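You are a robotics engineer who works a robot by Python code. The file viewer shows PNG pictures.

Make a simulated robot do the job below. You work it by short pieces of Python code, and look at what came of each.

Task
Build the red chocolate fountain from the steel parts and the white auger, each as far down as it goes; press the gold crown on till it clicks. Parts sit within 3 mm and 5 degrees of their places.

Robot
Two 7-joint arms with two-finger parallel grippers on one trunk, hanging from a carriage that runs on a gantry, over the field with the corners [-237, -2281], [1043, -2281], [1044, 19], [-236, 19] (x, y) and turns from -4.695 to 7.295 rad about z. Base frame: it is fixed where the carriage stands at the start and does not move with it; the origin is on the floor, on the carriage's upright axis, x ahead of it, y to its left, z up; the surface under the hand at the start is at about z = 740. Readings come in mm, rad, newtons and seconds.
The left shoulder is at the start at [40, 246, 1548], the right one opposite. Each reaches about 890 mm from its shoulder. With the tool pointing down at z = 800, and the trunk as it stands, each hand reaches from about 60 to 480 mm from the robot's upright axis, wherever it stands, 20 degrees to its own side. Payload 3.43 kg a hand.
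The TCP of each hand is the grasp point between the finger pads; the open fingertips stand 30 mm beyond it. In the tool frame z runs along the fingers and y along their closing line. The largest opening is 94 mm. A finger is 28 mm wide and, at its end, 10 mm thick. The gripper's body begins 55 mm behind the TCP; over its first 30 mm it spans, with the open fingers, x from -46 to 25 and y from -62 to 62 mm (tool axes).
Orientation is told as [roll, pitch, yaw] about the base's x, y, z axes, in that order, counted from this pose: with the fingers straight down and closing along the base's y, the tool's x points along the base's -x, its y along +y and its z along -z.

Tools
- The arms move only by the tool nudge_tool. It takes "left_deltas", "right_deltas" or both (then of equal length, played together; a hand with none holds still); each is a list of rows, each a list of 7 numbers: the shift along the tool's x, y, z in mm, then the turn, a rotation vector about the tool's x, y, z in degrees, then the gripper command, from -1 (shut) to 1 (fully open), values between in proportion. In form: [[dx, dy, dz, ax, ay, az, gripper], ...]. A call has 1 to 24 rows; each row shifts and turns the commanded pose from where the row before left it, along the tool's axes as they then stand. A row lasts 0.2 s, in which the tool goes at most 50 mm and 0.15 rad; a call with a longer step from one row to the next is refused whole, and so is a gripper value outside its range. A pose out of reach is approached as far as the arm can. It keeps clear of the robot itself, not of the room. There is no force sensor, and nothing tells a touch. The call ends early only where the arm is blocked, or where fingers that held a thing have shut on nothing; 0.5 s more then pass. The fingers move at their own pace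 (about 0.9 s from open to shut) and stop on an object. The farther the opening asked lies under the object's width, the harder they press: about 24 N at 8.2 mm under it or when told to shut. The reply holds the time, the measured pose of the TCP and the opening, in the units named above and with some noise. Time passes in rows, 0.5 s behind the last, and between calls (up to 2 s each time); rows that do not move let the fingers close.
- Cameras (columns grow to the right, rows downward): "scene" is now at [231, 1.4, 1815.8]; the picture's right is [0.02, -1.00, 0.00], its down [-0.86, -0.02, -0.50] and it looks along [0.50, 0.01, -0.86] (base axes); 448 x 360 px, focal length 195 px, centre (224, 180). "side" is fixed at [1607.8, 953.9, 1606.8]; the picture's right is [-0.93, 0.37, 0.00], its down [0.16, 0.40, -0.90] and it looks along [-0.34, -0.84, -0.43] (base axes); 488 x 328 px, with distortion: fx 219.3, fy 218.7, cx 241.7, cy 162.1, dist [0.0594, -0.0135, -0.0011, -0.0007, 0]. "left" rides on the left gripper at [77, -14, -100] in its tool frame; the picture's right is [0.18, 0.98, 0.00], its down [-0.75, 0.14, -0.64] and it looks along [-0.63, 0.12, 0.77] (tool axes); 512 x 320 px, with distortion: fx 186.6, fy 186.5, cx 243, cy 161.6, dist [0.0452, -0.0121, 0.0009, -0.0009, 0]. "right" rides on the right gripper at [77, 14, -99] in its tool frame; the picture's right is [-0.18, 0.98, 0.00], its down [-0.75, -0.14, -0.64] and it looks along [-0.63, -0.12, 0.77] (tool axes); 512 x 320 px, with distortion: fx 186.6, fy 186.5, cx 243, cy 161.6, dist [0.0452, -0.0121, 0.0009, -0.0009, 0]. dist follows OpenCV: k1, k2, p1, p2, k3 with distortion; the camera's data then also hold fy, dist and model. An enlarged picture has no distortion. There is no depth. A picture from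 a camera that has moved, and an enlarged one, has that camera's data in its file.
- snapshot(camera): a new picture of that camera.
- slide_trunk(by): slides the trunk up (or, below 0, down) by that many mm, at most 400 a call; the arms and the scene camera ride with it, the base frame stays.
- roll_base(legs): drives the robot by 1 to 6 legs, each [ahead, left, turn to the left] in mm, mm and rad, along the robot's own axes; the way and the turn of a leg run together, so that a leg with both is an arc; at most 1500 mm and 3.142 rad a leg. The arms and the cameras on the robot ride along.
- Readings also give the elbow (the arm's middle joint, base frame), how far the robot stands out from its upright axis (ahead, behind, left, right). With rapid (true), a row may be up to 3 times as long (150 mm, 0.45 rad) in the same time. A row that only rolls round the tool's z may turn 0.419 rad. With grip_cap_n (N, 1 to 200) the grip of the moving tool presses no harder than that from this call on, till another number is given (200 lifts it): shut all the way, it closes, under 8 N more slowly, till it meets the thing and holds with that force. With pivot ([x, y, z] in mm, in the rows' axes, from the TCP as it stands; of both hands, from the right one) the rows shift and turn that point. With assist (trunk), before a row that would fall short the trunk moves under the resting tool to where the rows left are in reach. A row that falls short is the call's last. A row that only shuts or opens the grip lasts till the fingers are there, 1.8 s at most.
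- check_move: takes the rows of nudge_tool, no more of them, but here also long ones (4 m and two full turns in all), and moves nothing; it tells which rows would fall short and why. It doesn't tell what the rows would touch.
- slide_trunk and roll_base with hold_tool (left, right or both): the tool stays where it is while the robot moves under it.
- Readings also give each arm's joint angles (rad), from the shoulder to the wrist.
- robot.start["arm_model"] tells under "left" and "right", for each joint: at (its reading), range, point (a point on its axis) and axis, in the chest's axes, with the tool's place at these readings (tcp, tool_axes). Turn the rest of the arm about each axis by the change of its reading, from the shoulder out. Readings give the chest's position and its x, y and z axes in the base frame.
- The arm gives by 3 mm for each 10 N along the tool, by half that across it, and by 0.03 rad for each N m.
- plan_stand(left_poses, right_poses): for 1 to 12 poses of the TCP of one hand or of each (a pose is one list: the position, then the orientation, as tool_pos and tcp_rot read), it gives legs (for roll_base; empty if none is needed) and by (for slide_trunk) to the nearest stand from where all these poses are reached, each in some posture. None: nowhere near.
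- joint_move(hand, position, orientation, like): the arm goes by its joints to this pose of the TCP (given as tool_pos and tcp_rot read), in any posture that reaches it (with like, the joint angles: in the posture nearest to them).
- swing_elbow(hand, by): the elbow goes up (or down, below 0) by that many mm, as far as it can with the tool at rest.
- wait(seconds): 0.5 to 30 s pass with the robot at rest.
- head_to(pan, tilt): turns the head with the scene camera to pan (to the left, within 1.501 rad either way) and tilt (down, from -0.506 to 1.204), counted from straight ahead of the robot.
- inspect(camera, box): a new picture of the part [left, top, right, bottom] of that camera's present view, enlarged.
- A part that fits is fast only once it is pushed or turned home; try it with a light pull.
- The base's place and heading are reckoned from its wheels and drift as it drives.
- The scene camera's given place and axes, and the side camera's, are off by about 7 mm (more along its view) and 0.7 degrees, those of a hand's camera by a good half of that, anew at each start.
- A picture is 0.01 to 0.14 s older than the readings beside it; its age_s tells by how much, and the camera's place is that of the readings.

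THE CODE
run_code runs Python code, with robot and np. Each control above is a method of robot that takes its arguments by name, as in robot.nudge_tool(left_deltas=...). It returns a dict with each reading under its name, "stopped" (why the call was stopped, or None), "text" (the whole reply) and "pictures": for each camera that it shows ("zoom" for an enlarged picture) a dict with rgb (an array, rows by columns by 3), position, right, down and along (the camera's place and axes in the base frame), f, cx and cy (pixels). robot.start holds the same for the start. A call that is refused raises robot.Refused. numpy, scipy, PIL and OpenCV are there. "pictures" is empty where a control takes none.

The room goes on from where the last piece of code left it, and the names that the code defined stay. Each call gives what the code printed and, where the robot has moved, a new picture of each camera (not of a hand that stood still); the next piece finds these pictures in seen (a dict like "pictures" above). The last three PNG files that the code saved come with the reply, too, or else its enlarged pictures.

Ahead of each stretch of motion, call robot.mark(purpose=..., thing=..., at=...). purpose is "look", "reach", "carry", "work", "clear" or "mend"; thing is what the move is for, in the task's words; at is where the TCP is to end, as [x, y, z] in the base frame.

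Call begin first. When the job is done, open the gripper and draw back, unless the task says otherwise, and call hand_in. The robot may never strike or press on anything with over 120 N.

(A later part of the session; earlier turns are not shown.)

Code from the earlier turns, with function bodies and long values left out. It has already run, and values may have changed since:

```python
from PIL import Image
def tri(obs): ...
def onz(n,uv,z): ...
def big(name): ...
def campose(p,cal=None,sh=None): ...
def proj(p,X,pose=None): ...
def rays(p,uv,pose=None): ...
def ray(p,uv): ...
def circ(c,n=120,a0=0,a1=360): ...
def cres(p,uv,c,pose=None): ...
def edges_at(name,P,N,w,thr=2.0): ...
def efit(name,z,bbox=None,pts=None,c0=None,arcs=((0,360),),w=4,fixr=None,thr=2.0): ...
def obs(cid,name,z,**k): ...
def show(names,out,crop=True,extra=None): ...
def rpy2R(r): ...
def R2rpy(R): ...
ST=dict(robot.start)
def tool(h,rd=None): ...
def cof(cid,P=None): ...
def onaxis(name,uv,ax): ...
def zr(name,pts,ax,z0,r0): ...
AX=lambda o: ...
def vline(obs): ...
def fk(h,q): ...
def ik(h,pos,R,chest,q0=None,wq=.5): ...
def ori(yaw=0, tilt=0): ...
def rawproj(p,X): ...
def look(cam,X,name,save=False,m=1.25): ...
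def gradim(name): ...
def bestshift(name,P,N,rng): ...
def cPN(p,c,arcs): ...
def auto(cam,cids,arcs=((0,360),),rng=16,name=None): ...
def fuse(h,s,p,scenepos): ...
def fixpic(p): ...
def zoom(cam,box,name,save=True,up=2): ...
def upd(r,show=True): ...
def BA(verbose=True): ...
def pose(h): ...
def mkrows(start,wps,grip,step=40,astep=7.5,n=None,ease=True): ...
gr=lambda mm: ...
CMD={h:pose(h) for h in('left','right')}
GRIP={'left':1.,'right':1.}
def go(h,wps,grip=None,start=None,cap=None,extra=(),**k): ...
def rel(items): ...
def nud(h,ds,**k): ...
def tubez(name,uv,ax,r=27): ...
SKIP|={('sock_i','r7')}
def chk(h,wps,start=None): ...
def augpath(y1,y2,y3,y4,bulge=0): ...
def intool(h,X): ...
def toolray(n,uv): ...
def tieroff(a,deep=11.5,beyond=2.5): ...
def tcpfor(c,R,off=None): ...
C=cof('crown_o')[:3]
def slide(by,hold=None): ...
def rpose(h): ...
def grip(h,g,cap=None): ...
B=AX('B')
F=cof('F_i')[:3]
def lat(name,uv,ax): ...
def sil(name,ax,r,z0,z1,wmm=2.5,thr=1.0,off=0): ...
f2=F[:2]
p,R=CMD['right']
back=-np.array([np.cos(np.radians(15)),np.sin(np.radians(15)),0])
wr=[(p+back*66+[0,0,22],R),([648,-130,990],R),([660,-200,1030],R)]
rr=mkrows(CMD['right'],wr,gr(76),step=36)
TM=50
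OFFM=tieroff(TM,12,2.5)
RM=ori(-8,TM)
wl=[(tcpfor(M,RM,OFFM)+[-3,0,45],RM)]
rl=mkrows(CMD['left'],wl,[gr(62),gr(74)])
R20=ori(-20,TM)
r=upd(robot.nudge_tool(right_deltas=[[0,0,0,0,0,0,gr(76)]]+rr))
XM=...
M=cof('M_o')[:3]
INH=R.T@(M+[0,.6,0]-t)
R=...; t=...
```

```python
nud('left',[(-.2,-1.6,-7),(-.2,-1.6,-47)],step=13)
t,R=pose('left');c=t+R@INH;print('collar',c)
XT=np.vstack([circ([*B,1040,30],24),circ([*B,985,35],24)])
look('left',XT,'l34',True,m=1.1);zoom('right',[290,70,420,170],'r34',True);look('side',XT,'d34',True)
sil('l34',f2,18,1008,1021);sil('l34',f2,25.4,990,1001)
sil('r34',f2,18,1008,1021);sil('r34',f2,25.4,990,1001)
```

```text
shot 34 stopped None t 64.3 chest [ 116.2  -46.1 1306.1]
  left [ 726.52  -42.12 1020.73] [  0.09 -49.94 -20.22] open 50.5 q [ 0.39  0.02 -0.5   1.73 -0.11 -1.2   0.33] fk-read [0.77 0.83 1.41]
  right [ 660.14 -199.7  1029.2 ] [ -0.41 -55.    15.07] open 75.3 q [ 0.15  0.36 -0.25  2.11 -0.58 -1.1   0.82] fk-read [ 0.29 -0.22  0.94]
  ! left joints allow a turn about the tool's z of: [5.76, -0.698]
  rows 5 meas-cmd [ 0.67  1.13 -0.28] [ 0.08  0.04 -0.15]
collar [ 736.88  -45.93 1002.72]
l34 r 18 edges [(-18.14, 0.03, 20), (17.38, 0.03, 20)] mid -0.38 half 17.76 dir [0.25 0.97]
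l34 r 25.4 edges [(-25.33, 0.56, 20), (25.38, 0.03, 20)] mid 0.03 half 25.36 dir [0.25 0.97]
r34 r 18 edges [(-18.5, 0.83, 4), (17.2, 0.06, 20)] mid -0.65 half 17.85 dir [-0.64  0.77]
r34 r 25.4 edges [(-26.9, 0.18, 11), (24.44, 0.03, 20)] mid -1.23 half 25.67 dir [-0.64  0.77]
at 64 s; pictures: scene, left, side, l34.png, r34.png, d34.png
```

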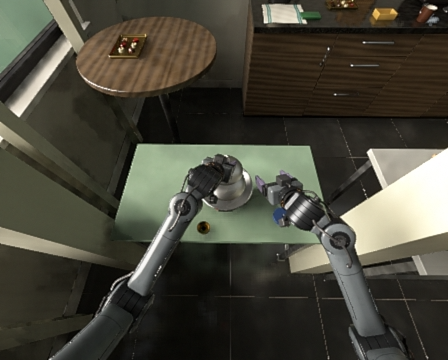

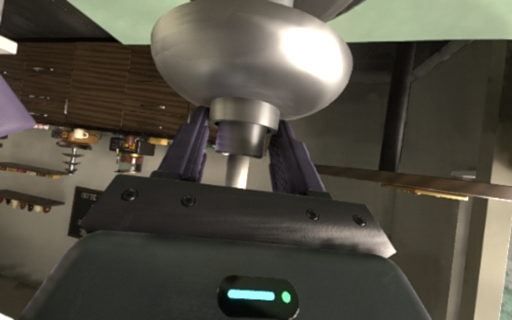

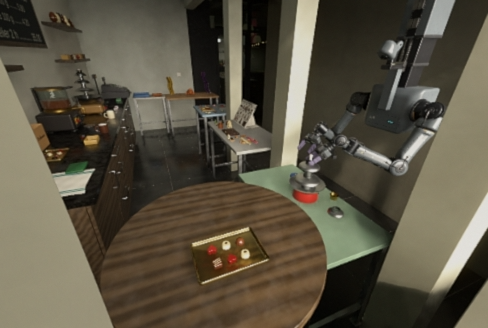

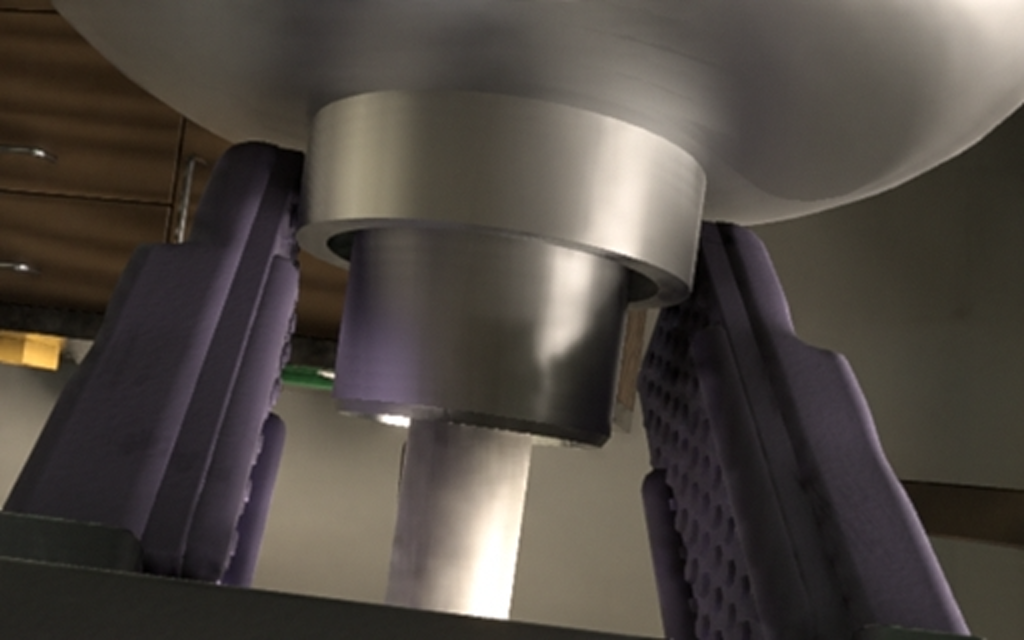

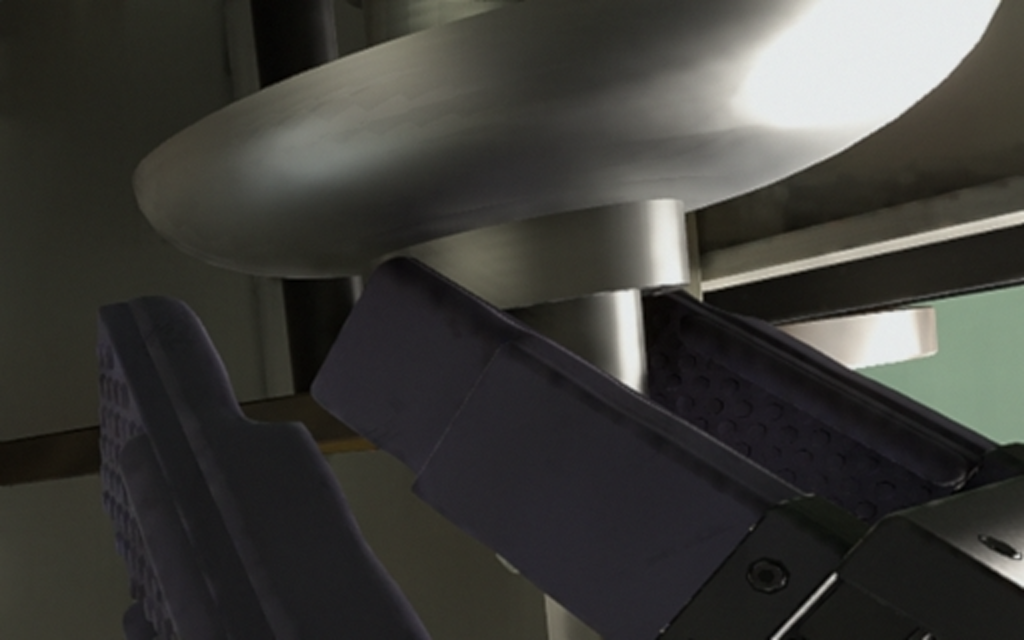

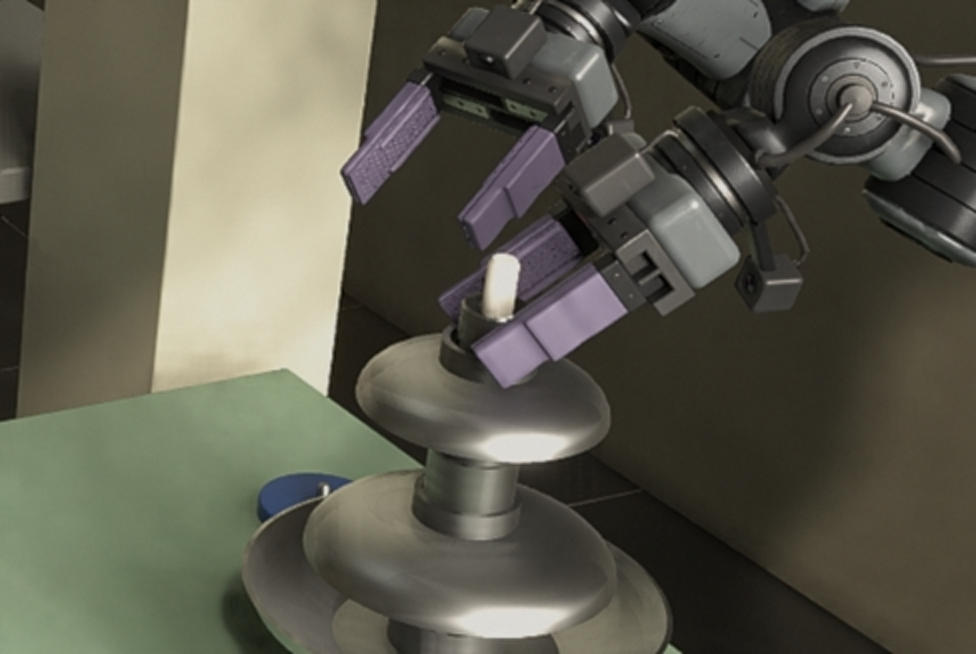

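```python
nud('left',[(-.7,-.15,-3),(-.7,-.15,-14)],step=6)
t,R=pose('left');c=t+R@INH;print('collar',c)
if c[2]<990.5:
    nud('left',[(0,0,-35.5)],step=8)
    t,R=pose('left');c=t+R@INH;print('collar',c)
XT=np.vstack([circ([*B,1000,30],24),circ([*B,900,35],24)])
zoom('left',[110,0,390,175],'l36',True);look('side',XT,'d36',True);zoom('right',[240,0,440,130],'r36',True)
```

```text
shot 35 stopped None t 65.3 chest [ 116.2  -46.1 1306. ]
  left [ 725.91  -42.48 1006.14] [  0.22 -49.95 -20.37] open 50.5 q [ 0.38  0.03 -0.52  1.71 -0.09 -1.17  0.33] fk-read [0.09 0.97 0.16]
  right [ 660.14 -199.7  1029.12] [ -0.41 -55.    15.07] open 75.3 q [ 0.15  0.36 -0.25  2.11 -0.58 -1.1   0.82] fk-read [ 0.29 -0.22  0.89]
  ! left joints allow a turn about the tool's z of: [5.76, -0.698]
  rows 4 meas-cmd [ 0.77  0.92 -0.87] [ 0.15 -0.   -0.2 ]
collar [736.28 -46.27 988.13]
shot 36 stopped None t 66.8 chest [ 116.2  -46.1 1306.1]
  left [726.27 -42.63 972.6 ] [  0.19 -50.   -20.35] open 50.5 q [ 0.36  0.06 -0.56  1.66 -0.06 -1.08  0.33] fk-read [-0.12 -0.21  0.11]
  right [ 660.16 -199.68 1029.22] [ -0.41 -55.    15.07] open 75.3 q [ 0.15  0.36 -0.25  2.11 -0.58 -1.1   0.82] fk-read [ 0.24 -0.27  0.88]
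  ! left joints allow a turn about the tool's z of: [5.76, -0.698]
  rows 6 meas-cmd [1.12 0.78 1.09] [ 0.12 -0.04 -0.21]
collar [736.64 -46.43 954.6 ]
at 67 s; pictures: scene, left, side, l36.png, d36.png, r36.png
```

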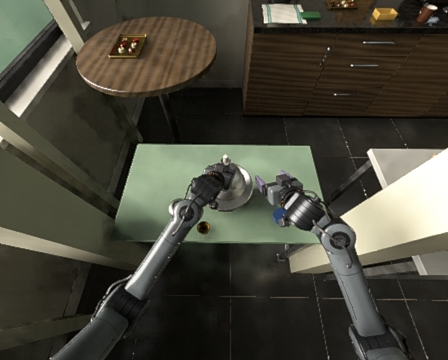

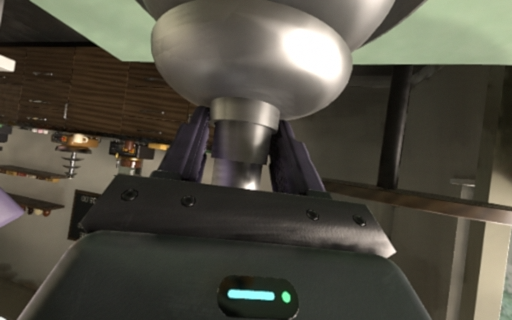

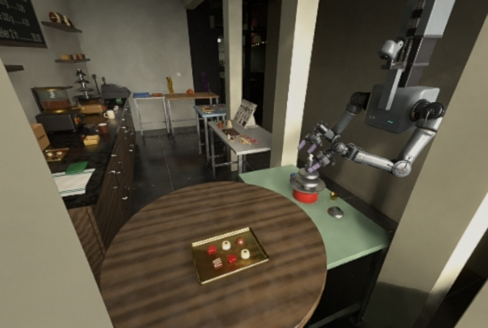

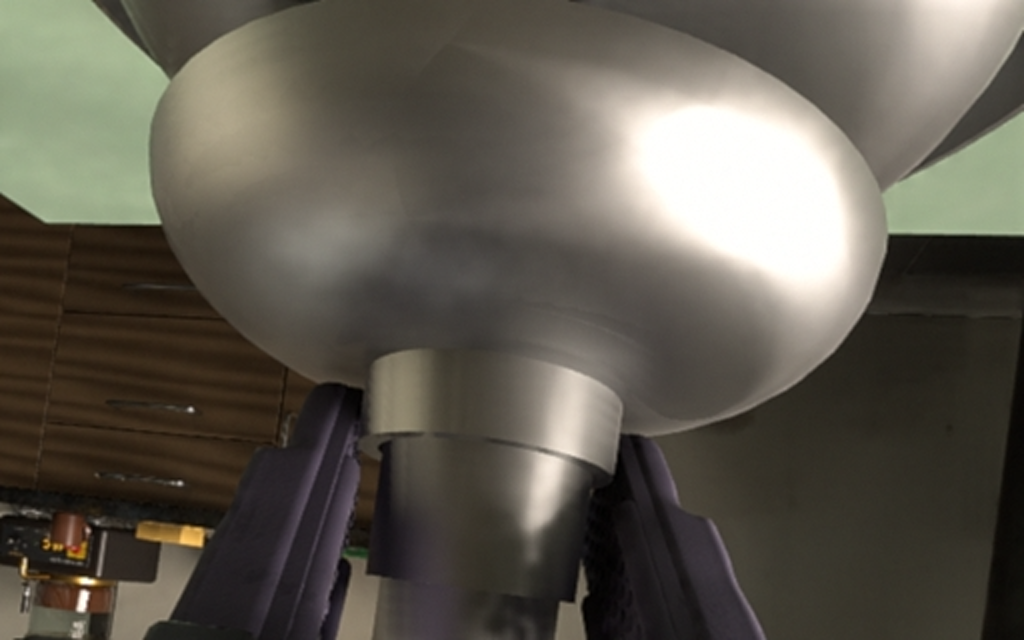

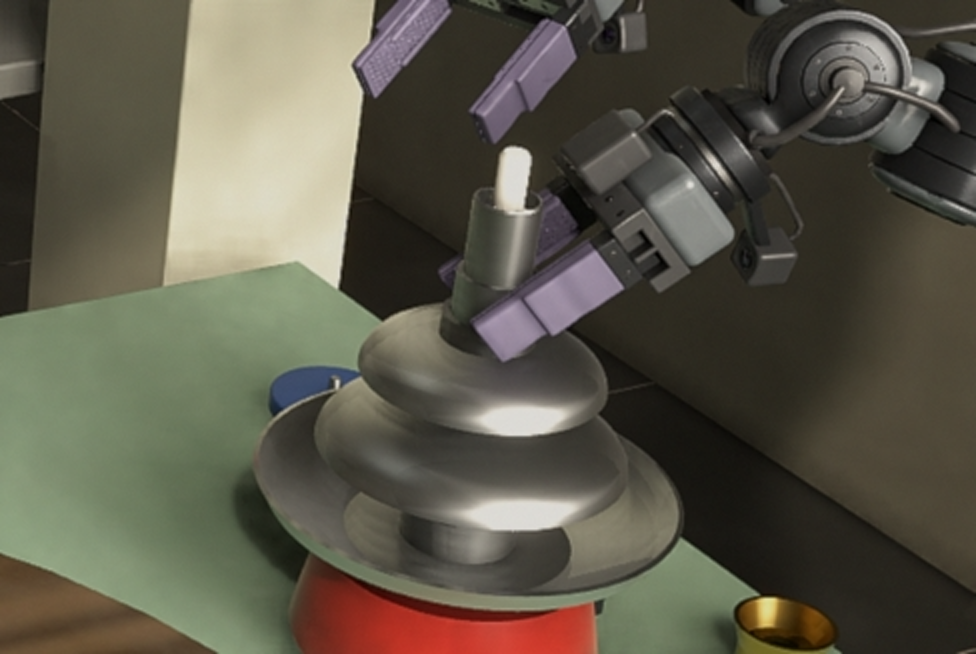

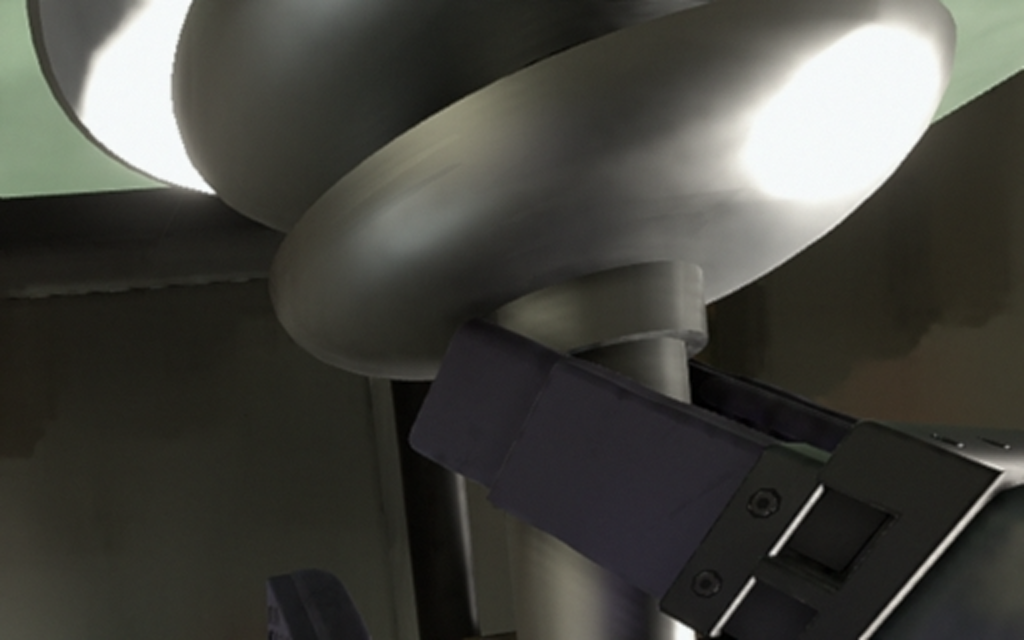

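```python
S=cof('S_o')[:3];TS=30;OFFS=tieroff(TS,12,2);RS=ori(-12,TS);RS20=ori(-20,TS)
p,R=CMD['left'];back=-np.array([np.cos(np.radians(-20)),np.sin(np.radians(-20)),0])
wl=[(p+back*62+[0,0,12],R),([652,75,958],ori(-17,42)),(tcpfor(S,RS,OFFS)+[-3,0,45],RS)]
c=chk('left',wl+[(tcpfor(S,RS,OFFS),RS),(tcpfor([695,95,1040],RS,OFFS),RS),(tcpfor([720,15,1104],RS20,OFFS),RS20),(tcpfor([*B,1100],RS20,OFFS),RS20),(tcpfor([*B,992],RS20,OFFS),RS20)]);print(c)
if c.startswith('every'):
    robot.mark(purpose='clear',thing='middle steel tier',at=[float(v) for v in wl[0][0]])
    grip('left',gr(68))
    robot.mark(purpose='reach',thing='small steel tier',at=[float(v) for v in tcpfor(S,RS,OFFS)])
    go('left',wl,step=34)
    XS=np.vstack([circ([*S,40],24),circ([S[0],S[1],755,40],24)])
    look('left',XS,'l38',True);auto('left',['S_i','S_o'],name='l38');BA(False);S=cof('S_o')[:3];print(S,rpose('left')[0])
    zoom('right',[200,0,480,175],'r38',True)
```

```text
every row is in reach
shot 37 stopped None t 67.5 chest [ 116.2  -46.1 1306. ]
  left [725.89 -42.36 970.61] [  0.09 -50.   -20.29] open 68.3 q [ 0.36  0.06 -0.56  1.66 -0.06 -1.08  0.33] fk-read [-0.69 -0.5  -0.86]
  right [ 660.14 -199.73 1029.09] [ -0.42 -54.99  15.07] open 75.3 q [ 0.15  0.36 -0.25  2.11 -0.58 -1.1   0.82] fk-read [ 0.29 -0.17  0.94]
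  ! left joints allow a turn about the tool's z of: [5.76, -0.698]
shot 38 stopped None t 70.2 chest [ 116.2  -46.1 1306.1]
  left [668.41 168.08 840.68] [ -0.11 -30.11 -12.32] open 68.3 q [ 0.1   0.02  0.04  1.66 -0.41 -1.22  0.17] fk-read [-0.61 -0.36  0.96]
  right [ 659.95 -199.25 1028.98] [ -0.42 -55.    15.13] open 75.3 q [ 0.15  0.36 -0.25  2.11 -0.58 -1.1   0.82] fk-read [-0.08  0.58  0.6 ]
  ! left joints allow a turn about the tool's z of: [5.411, -1.047]
  rows 11 meas-cmd [0.68 1.04 0.06] [-0.12 -0.09 -0.37]
S_i l38 [671.48 167.19 774.64  18.33] 68 0.31
S_o l38 [671.37 167.18 774.64  22.24] 89 0.33
[671.65 166.92 774.54] [668.35 167.85 840.86]
at 70 s; pictures: scene, left, side, l38.png, r38.png
```

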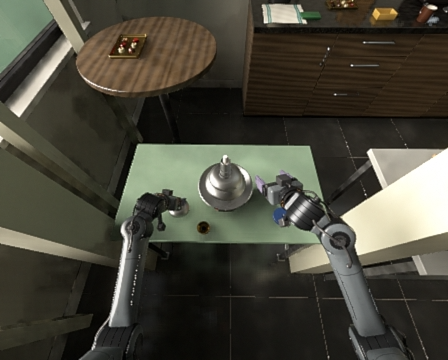

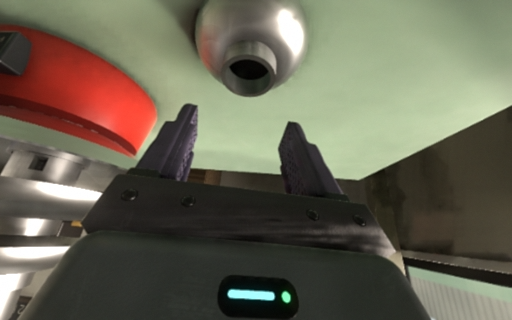

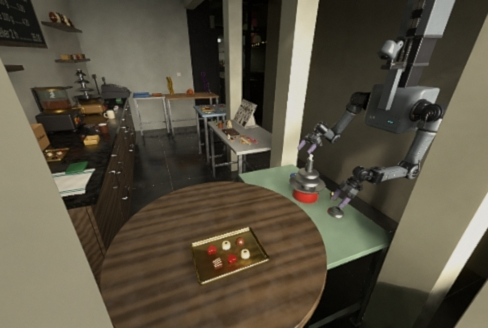

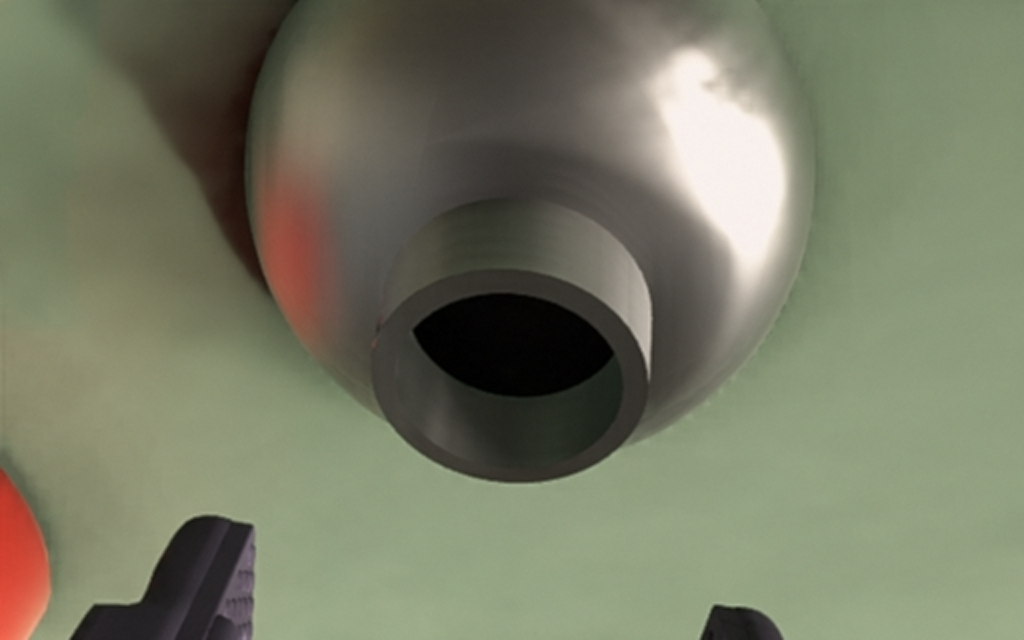

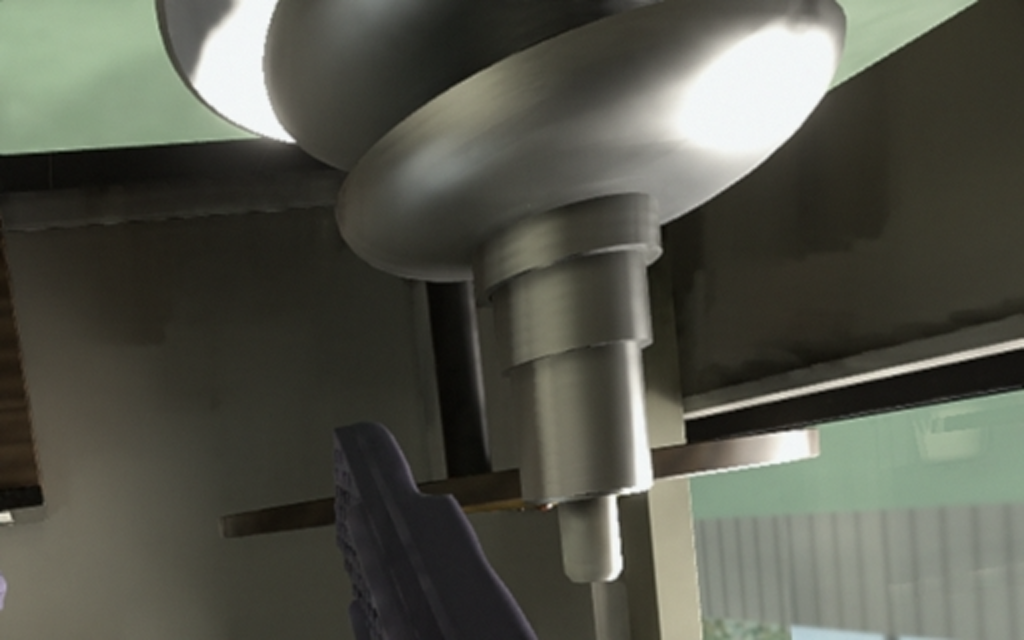

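```python
t,R=rpose('left')
go('left',[(tcpfor(S,RS,OFFS)+[0,0,14],RS),(tcpfor(S,RS,OFFS),RS)],gr(58),start=(t,CMD['left'][1]),step=18)
look('left',XS,'l39',True);auto('left',['S_i','S_o'],name='l39');BA(False);S=cof('S_o')[:3]
t,R=rpose('left');e=S-(t+R@OFFS);print('err',e)
if np.linalg.norm(e)<2.5:
    nud('left',[e],grip=gr(53),extra=[[0,0,0,0,0,0,-1]])
    zoom('left',[140,20,360,170],'l40',True);auto('left',['S_i','S_o'],name='l40')
```

```text
shot 39 stopped None t 71.3 chest [ 116.2  -46.1 1306.1]
  left [671.07 166.91 795.5 ] [ -0.06 -30.17 -11.78] open 58.3 q [ 0.1   0.07 -0.04  1.53 -0.32 -1.08  0.17] fk-read [0.05 0.39 0.5 ]
  right [ 660.19 -199.7  1029.22] [ -0.41 -55.    15.07] open 75.3 q [ 0.15  0.36 -0.25  2.11 -0.58 -1.1   0.82] fk-read [ 0.19 -0.22  0.88]
  ! left joints allow a turn about the tool's z of: [5.411, -0.873]
  rows 4 meas-cmd [ 0.27 -0.19 -0.02] [-0.08 -0.15  0.19]
S_i l39 [670.82 167.14 774.54  18.33] 80 0.29
S_o l39 [670.66 167.13 774.54  22.19] 90 0.26
err [-0.65  0.38 -0.35]
shot 40 stopped None t 73.0 chest [ 116.2  -46.1 1306.1]
  left [669.61 167.07 794.77] [  0.13 -30.16 -11.91] open 42.8 q [ 0.09  0.07 -0.04  1.53 -0.32 -1.08  0.17] fk-read [ 0.11 -0.05 -0.39]
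  right [ 660.19 -199.73 1029.22] [ -0.41 -55.    15.07] open 75.3 q [ 0.15  0.36 -0.25  2.11 -0.58 -1.1   0.82] fk-read [ 0.19 -0.17  0.88]
  ! left joints allow a turn about the tool's z of: [5.411, -0.873]
  rows 2 meas-cmd [-0.54 -0.41 -0.41] [ 0.07 -0.18  0.16]
S_i l40 [671.03 166.77 774.43  18.43] 75 0.36
S_o l40 [670.85 166.75 774.43  22.3 ] 75 0.34
at 73 s; pictures: scene, left, side, l39.png, l40.png
```

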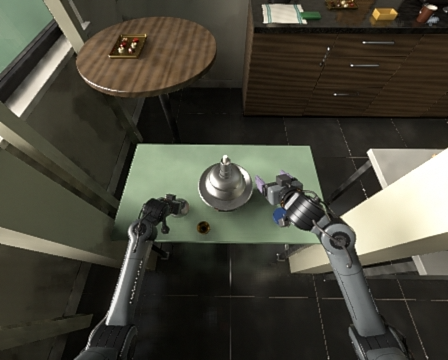

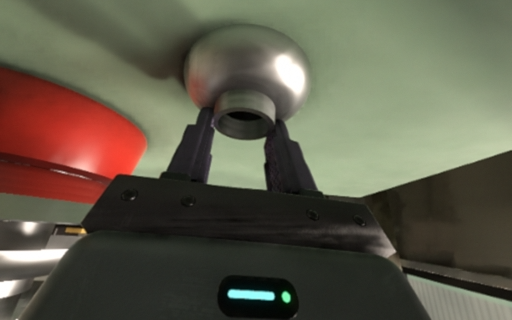

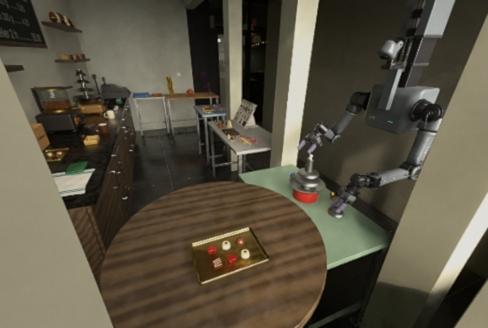

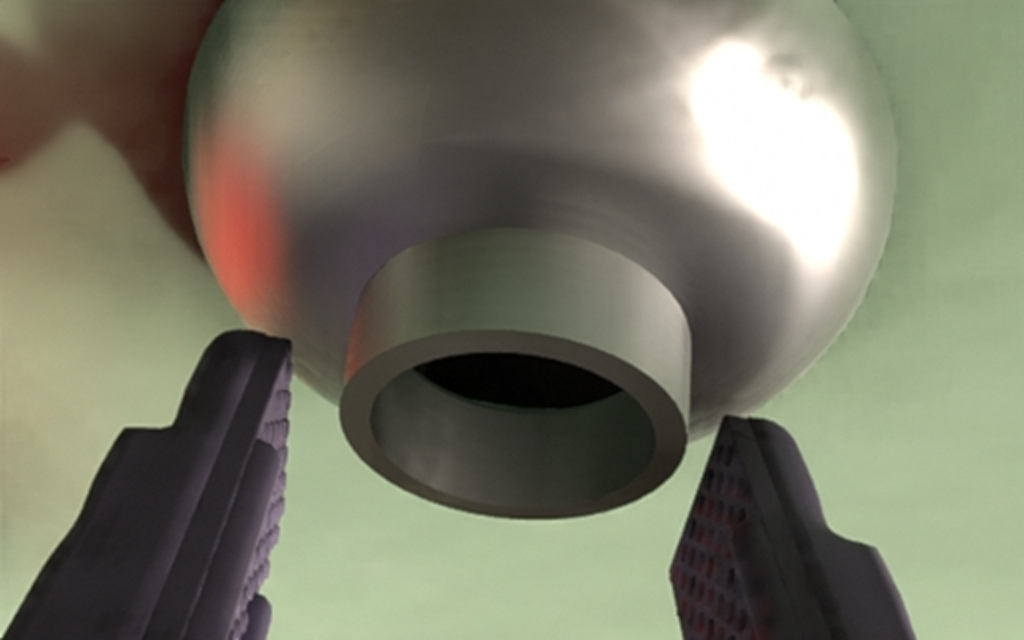

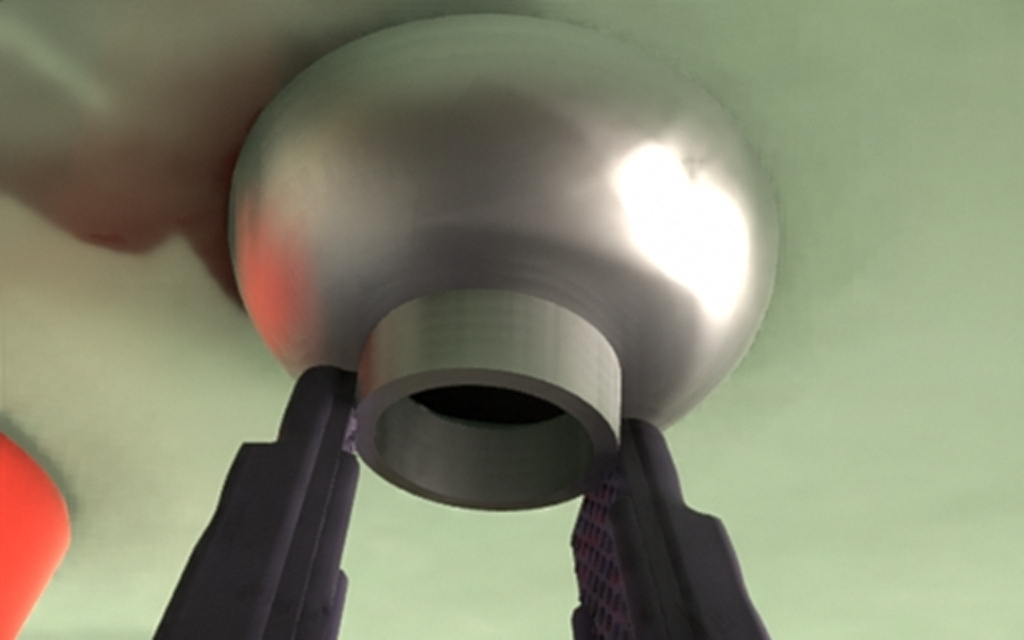

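```python
t,R=pose('left');INH=R.T@(np.array([671.0,166.77,774.4])-t);print(INH,OFFS)
SKIP|={('S_i','l40'),('S_o','l40')}
W=lambda c,y:(tcpfor(c,ori(y,TS),OFFS),ori(y,TS))
CMD['left']=(tcpfor(S,RS,OFFS),RS)
wps=[W(S+[1,-2,45],-12),W([688,125,975],-14),W([708,60,1078],-18),W([724,0,1104],-20),W([F[0]-1,F[1]+4,1092],-20),W([F[0]+.1,F[1]-.3,1048],-20)]
c=robot.check_move(left_deltas=mkrows(CMD['left'],wps,-1,step=32))['text'];print(c)
if c.startswith('every'):
    robot.mark(purpose='carry',thing='small steel tier',at=[float(v) for v in tcpfor([*B,997],RS20,OFFS)])
    go('left',wps,-1,step=32)
    t,R=pose('left');c=t+R@INH;print('collar',c)
    zoom('left',[120,0,380,170],'l41',True)
    zoom('right',[280,90,440,190],'r41',True);look('side',np.vstack([circ([*B,1052,40],24),circ([*B,930,60],24)]),'d41',True)
    sil('r41',f2,22.4,1036,1046,wmm=3);sil('r41',f2,18,985,1005)
```

```text
[ 9.   -0.05 18.32] [ 9.73  0.   18.61]
every row is in reach
shot 41 stopped None t 79.2 chest [ 116.2  -46.2 1305.6]
  left [ 735.28  -45.46 1068.26] [ -0.06 -30.04 -20.11] open 42.8 q [ 1.59  0.27 -1.61  1.43 -1.17 -0.34  2.32] fk-read [ 0.    1.2  -0.27]
  right [ 660.22 -199.52 1029.5 ] [ -0.41 -55.    15.07] open 75.3 q [ 0.15  0.36 -0.25  2.12 -0.58 -1.1   0.83] fk-read [0.25 0.25 1.42]
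  ! left joints allow a turn about the tool's z of: [5.934, -0.873]
  rows 17 meas-cmd [-0.63  0.42 -0.72] [-0.07 -0.01 -0.14]
collar [ 736.56  -46.   1047.89]
r41 r 22.4 edges [(-22.37, 1.01, 15), (22.4, 0.02, 20)] mid 0.02 half 22.39 dir [-0.64  0.77]
r41 r 18 edges [(-17.59, 0.91, 12), (16.83, 0.42, 20)] mid -0.38 half 17.21 dir [-0.64  0.77]
at 79 s; pictures: scene, left, side, l41.png, r41.png, d41.png
```

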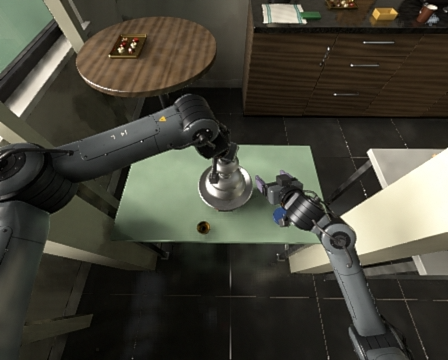

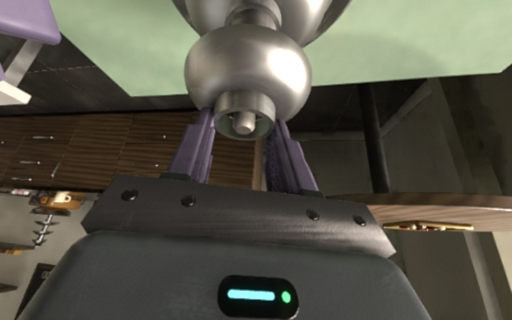

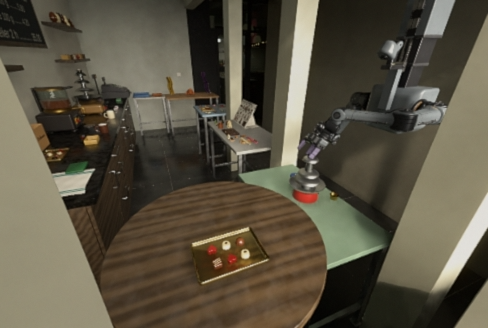

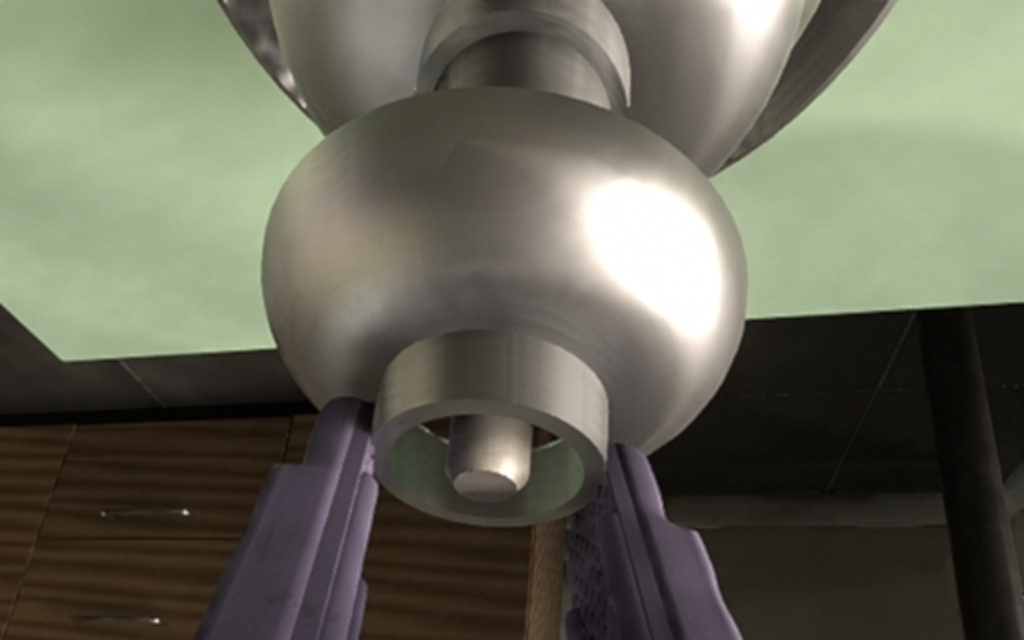

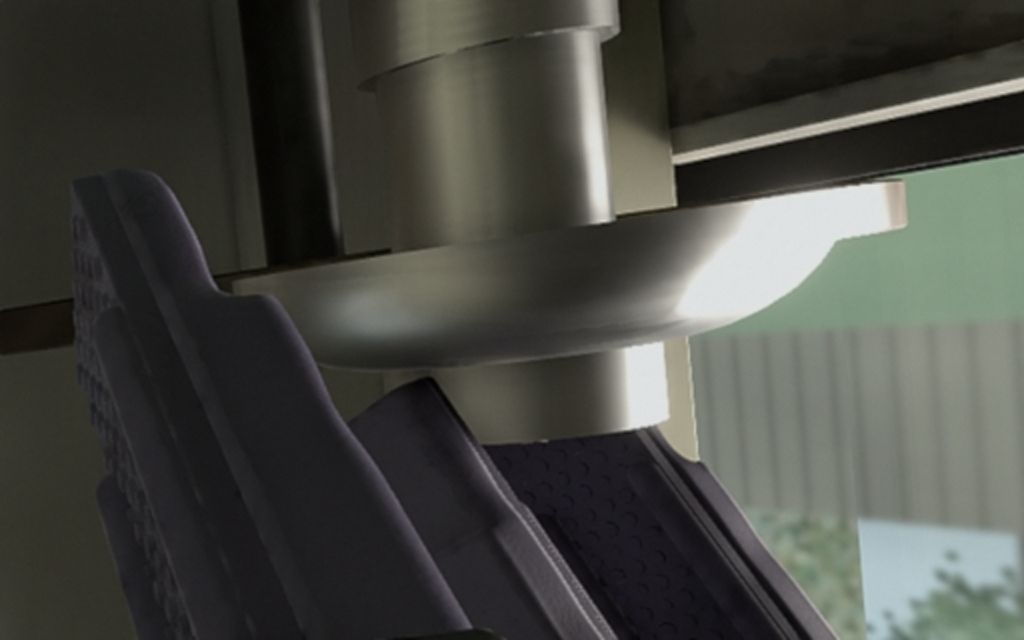

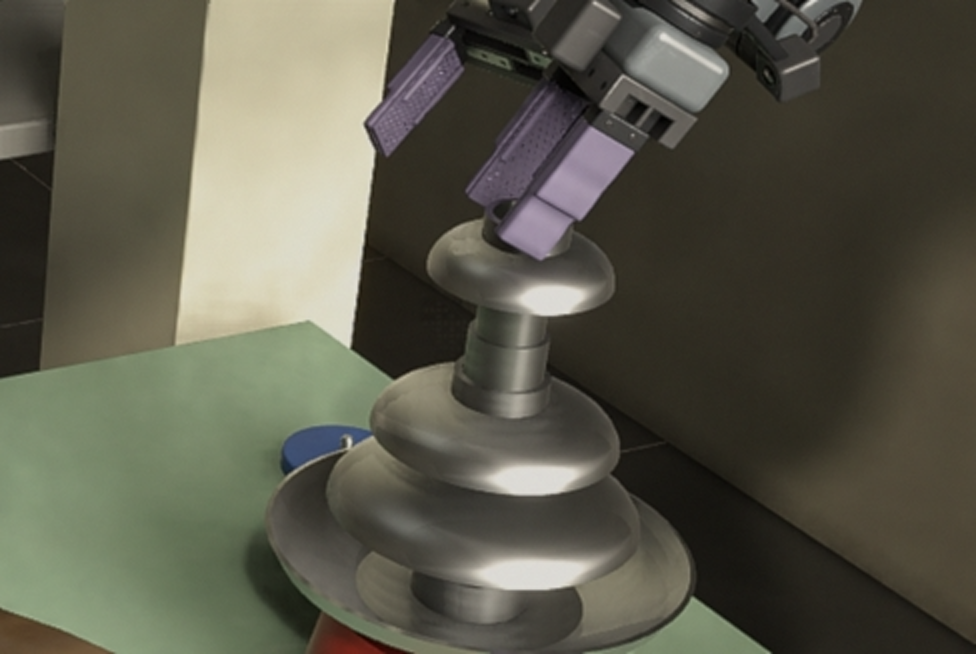

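```python
print(ST['left_elbow'],ST['stands out'],fk('left',ST['left_joint angles'])[2]+[116.2,-46.1,1306])
print('pillar',vline([('s_wide',(0,113)),('d_robot',(790,430))]))
zoom('scene',[0,60,260,330],'s41',True);zoom('side',[300,40,488,200],'d41w',True)
obs('Sh','l41',c[2],c0=[*c,22.4],w=4);obs('Shi','l41',c[2],c0=[*c,18.35],w=4)
obs('Mp','l41',954.6,pts=[(417,85),(440,45),(480,18),(520,11),(570,24),(610,60),(629,100)],arcs=((85,235),),fixr=25.35)
obs('Mpi','l41',954.6,pts=[(436,85),(460,52),(490,36),(520,31),(560,42),(595,72),(611,104)],arcs=((95,225),),fixr=21.3)
sil('r41',f2,21,962,977);sil('d41',f2,21,960,975);sil('d41',f2,22.4,1036,1046)
obs('Srim','d41',c[2]-32,c0=[c[0]+1,c[1]+1,c[2]-32,49.4],arcs=((-45,140),),w=6)
```

```text
[489.2, 264.4, 1313.9] [654.0, 94.0, 374.0, 429.0] [[ 156.2   127.1  1306.  ]
 [ 156.2   200.1  1306.  ]
 [ 254.15  227.14 1308.38]
 [ 491.04  260.03 1312.9 ]
 [ 632.91   13.22 1305.87]
 [ 646.12  -12.21 1233.12]
 [ 671.97  -21.59 1185.49]]
pillar [662.16 490.8 ]
Sh l41 [ 736.8   -46.06 1047.89   22.4 ] 71 0.39
Shi l41 [ 736.75  -45.98 1047.89   18.42] 72 0.41
Mp l41 [737.2  -46.73 954.6   25.35] 29 0.38
Mpi l41 [737.1  -46.66 954.6   21.3 ] 29 0.45
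r41 r 21 edges [(-21.63, 0.04, 15), (20.29, 0.02, 2)] mid -0.67 half 20.96 dir [-0.64  0.77]
d41 r 21 edges [(-21.26, 0.06, 20), (21.36, 0.13, 19)] mid 0.05 half 21.31 dir [ 0.75 -0.66]
d41 r 22.4 edges [(-21.41, 1.25, 13), (21.55, 0.32, 20)] mid 0.07 half 21.48 dir [ 0.75 -0.66]
Srim d41 [ 740.23  -40.74 1015.89   47.89] 45 0.36
at 79 s; pictures: s41.png, d41w.png
```

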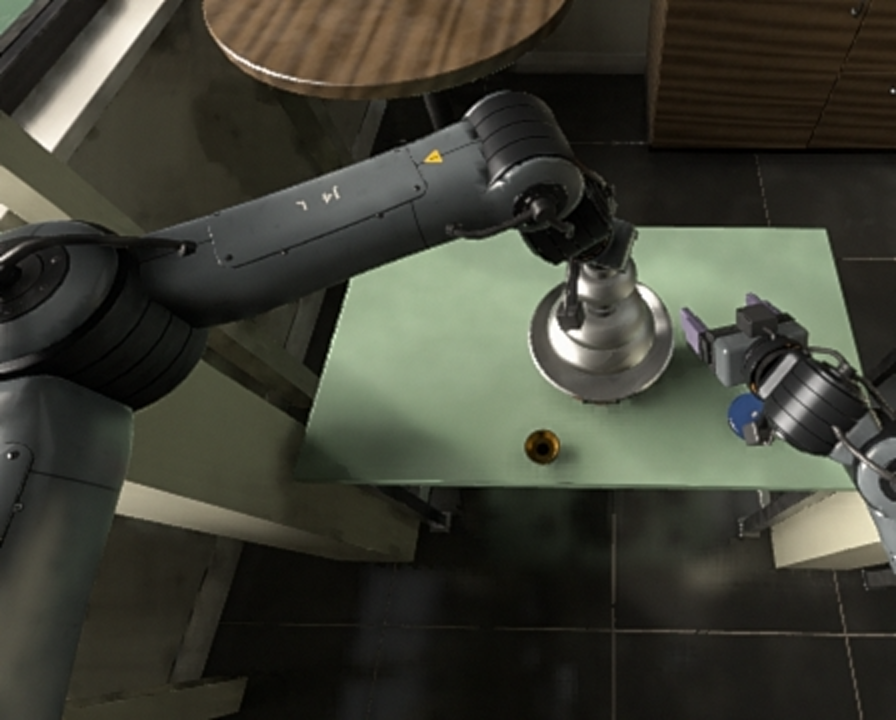

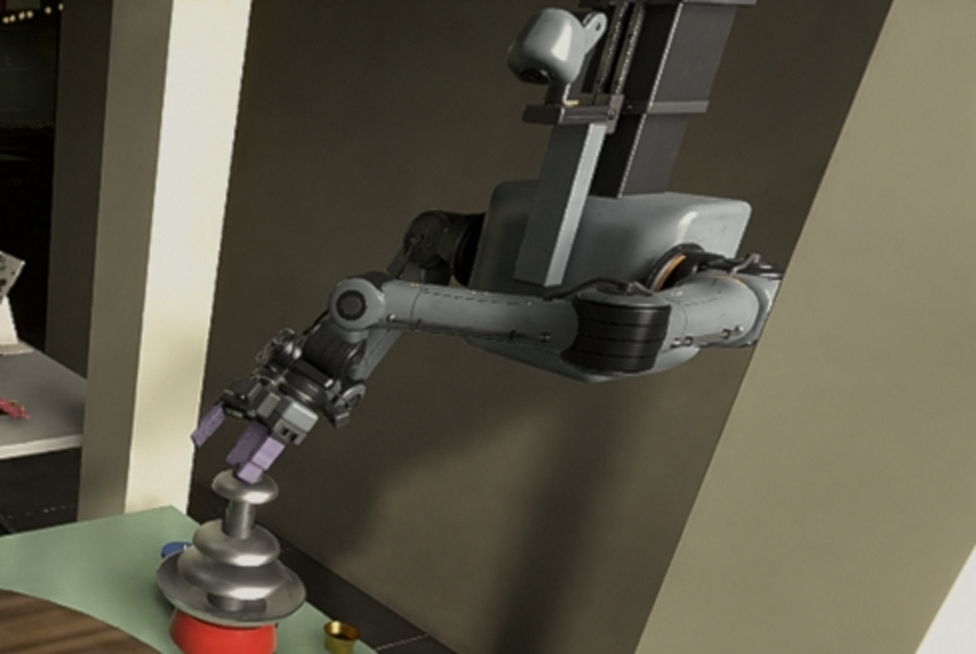

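```python
nud('left',[(.25,-.65,-3),(.25,-.65,-16)],step=6)
t,R=pose('left');c=t+R@INH;print('collar',c,ST['left_elbow'])
if c[2]<1033.6:
    nud('left',[(0,0,-37)],step=8)
    t,R=pose('left');c=t+R@INH;print('collar',c,ST['left_elbow'])
zoom('left',[120,0,380,200],'l43',True);zoom('right',[200,0,480,175],'r43',True)
look('side',np.vstack([circ([*C,30],24),circ([C[0],C[1],740,30],24)]),'d43',True)
```

```text
shot 42 stopped None t 80.4 chest [ 116.2  -46.1 1305.6]
  left [ 735.18  -46.11 1051.58] [ -0.15 -30.   -19.92] open 42.8 q [ 1.57  0.27 -1.62  1.42 -1.14 -0.36  2.31] fk-read [-0.49 -1.26  1.23]
  right [ 660.17 -199.45 1029.44] [ -0.41 -55.    15.07] open 75.3 q [ 0.15  0.36 -0.25  2.12 -0.58 -1.1   0.83] fk-read [0.35 0.29 1.52]
  ! left joints allow a turn about the tool's z of: [5.76, -0.873]
  rows 4 meas-cmd [-0.99  0.42 -1.4 ] [-0.12  0.04  0.  ]
collar [ 736.43  -46.66 1031.21] [491.8, 259.7, 1302.0]
shot 43 stopped None t 81.9 chest [ 116.2  -46.1 1308.2]
  left [ 735.48  -46.72 1016.57] [ -0.01 -30.06 -20.05] open 42.8 q [ 1.51  0.26 -1.66  1.4  -1.07 -0.4   2.27] fk-read [-0.28  0.12  0.02]
  right [ 660.02 -199.3  1029.26] [ -0.41 -55.    15.13] open 75.3 q [ 0.15  0.37 -0.26  2.11 -0.56 -1.1   0.82] fk-read [0.06 0.58 0.98]
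  ! left joints allow a turn about the tool's z of: [5.76, -3.84]
  rows 6 meas-cmd [-0.68 -0.19  0.59] [-0.03 -0.05 -0.06]
collar [736.77 -47.24 996.2 ] [489.9, 257.3, 1283.6]
at 82 s; pictures: scene, left, side, l43.png, r43.png, d43.png
```

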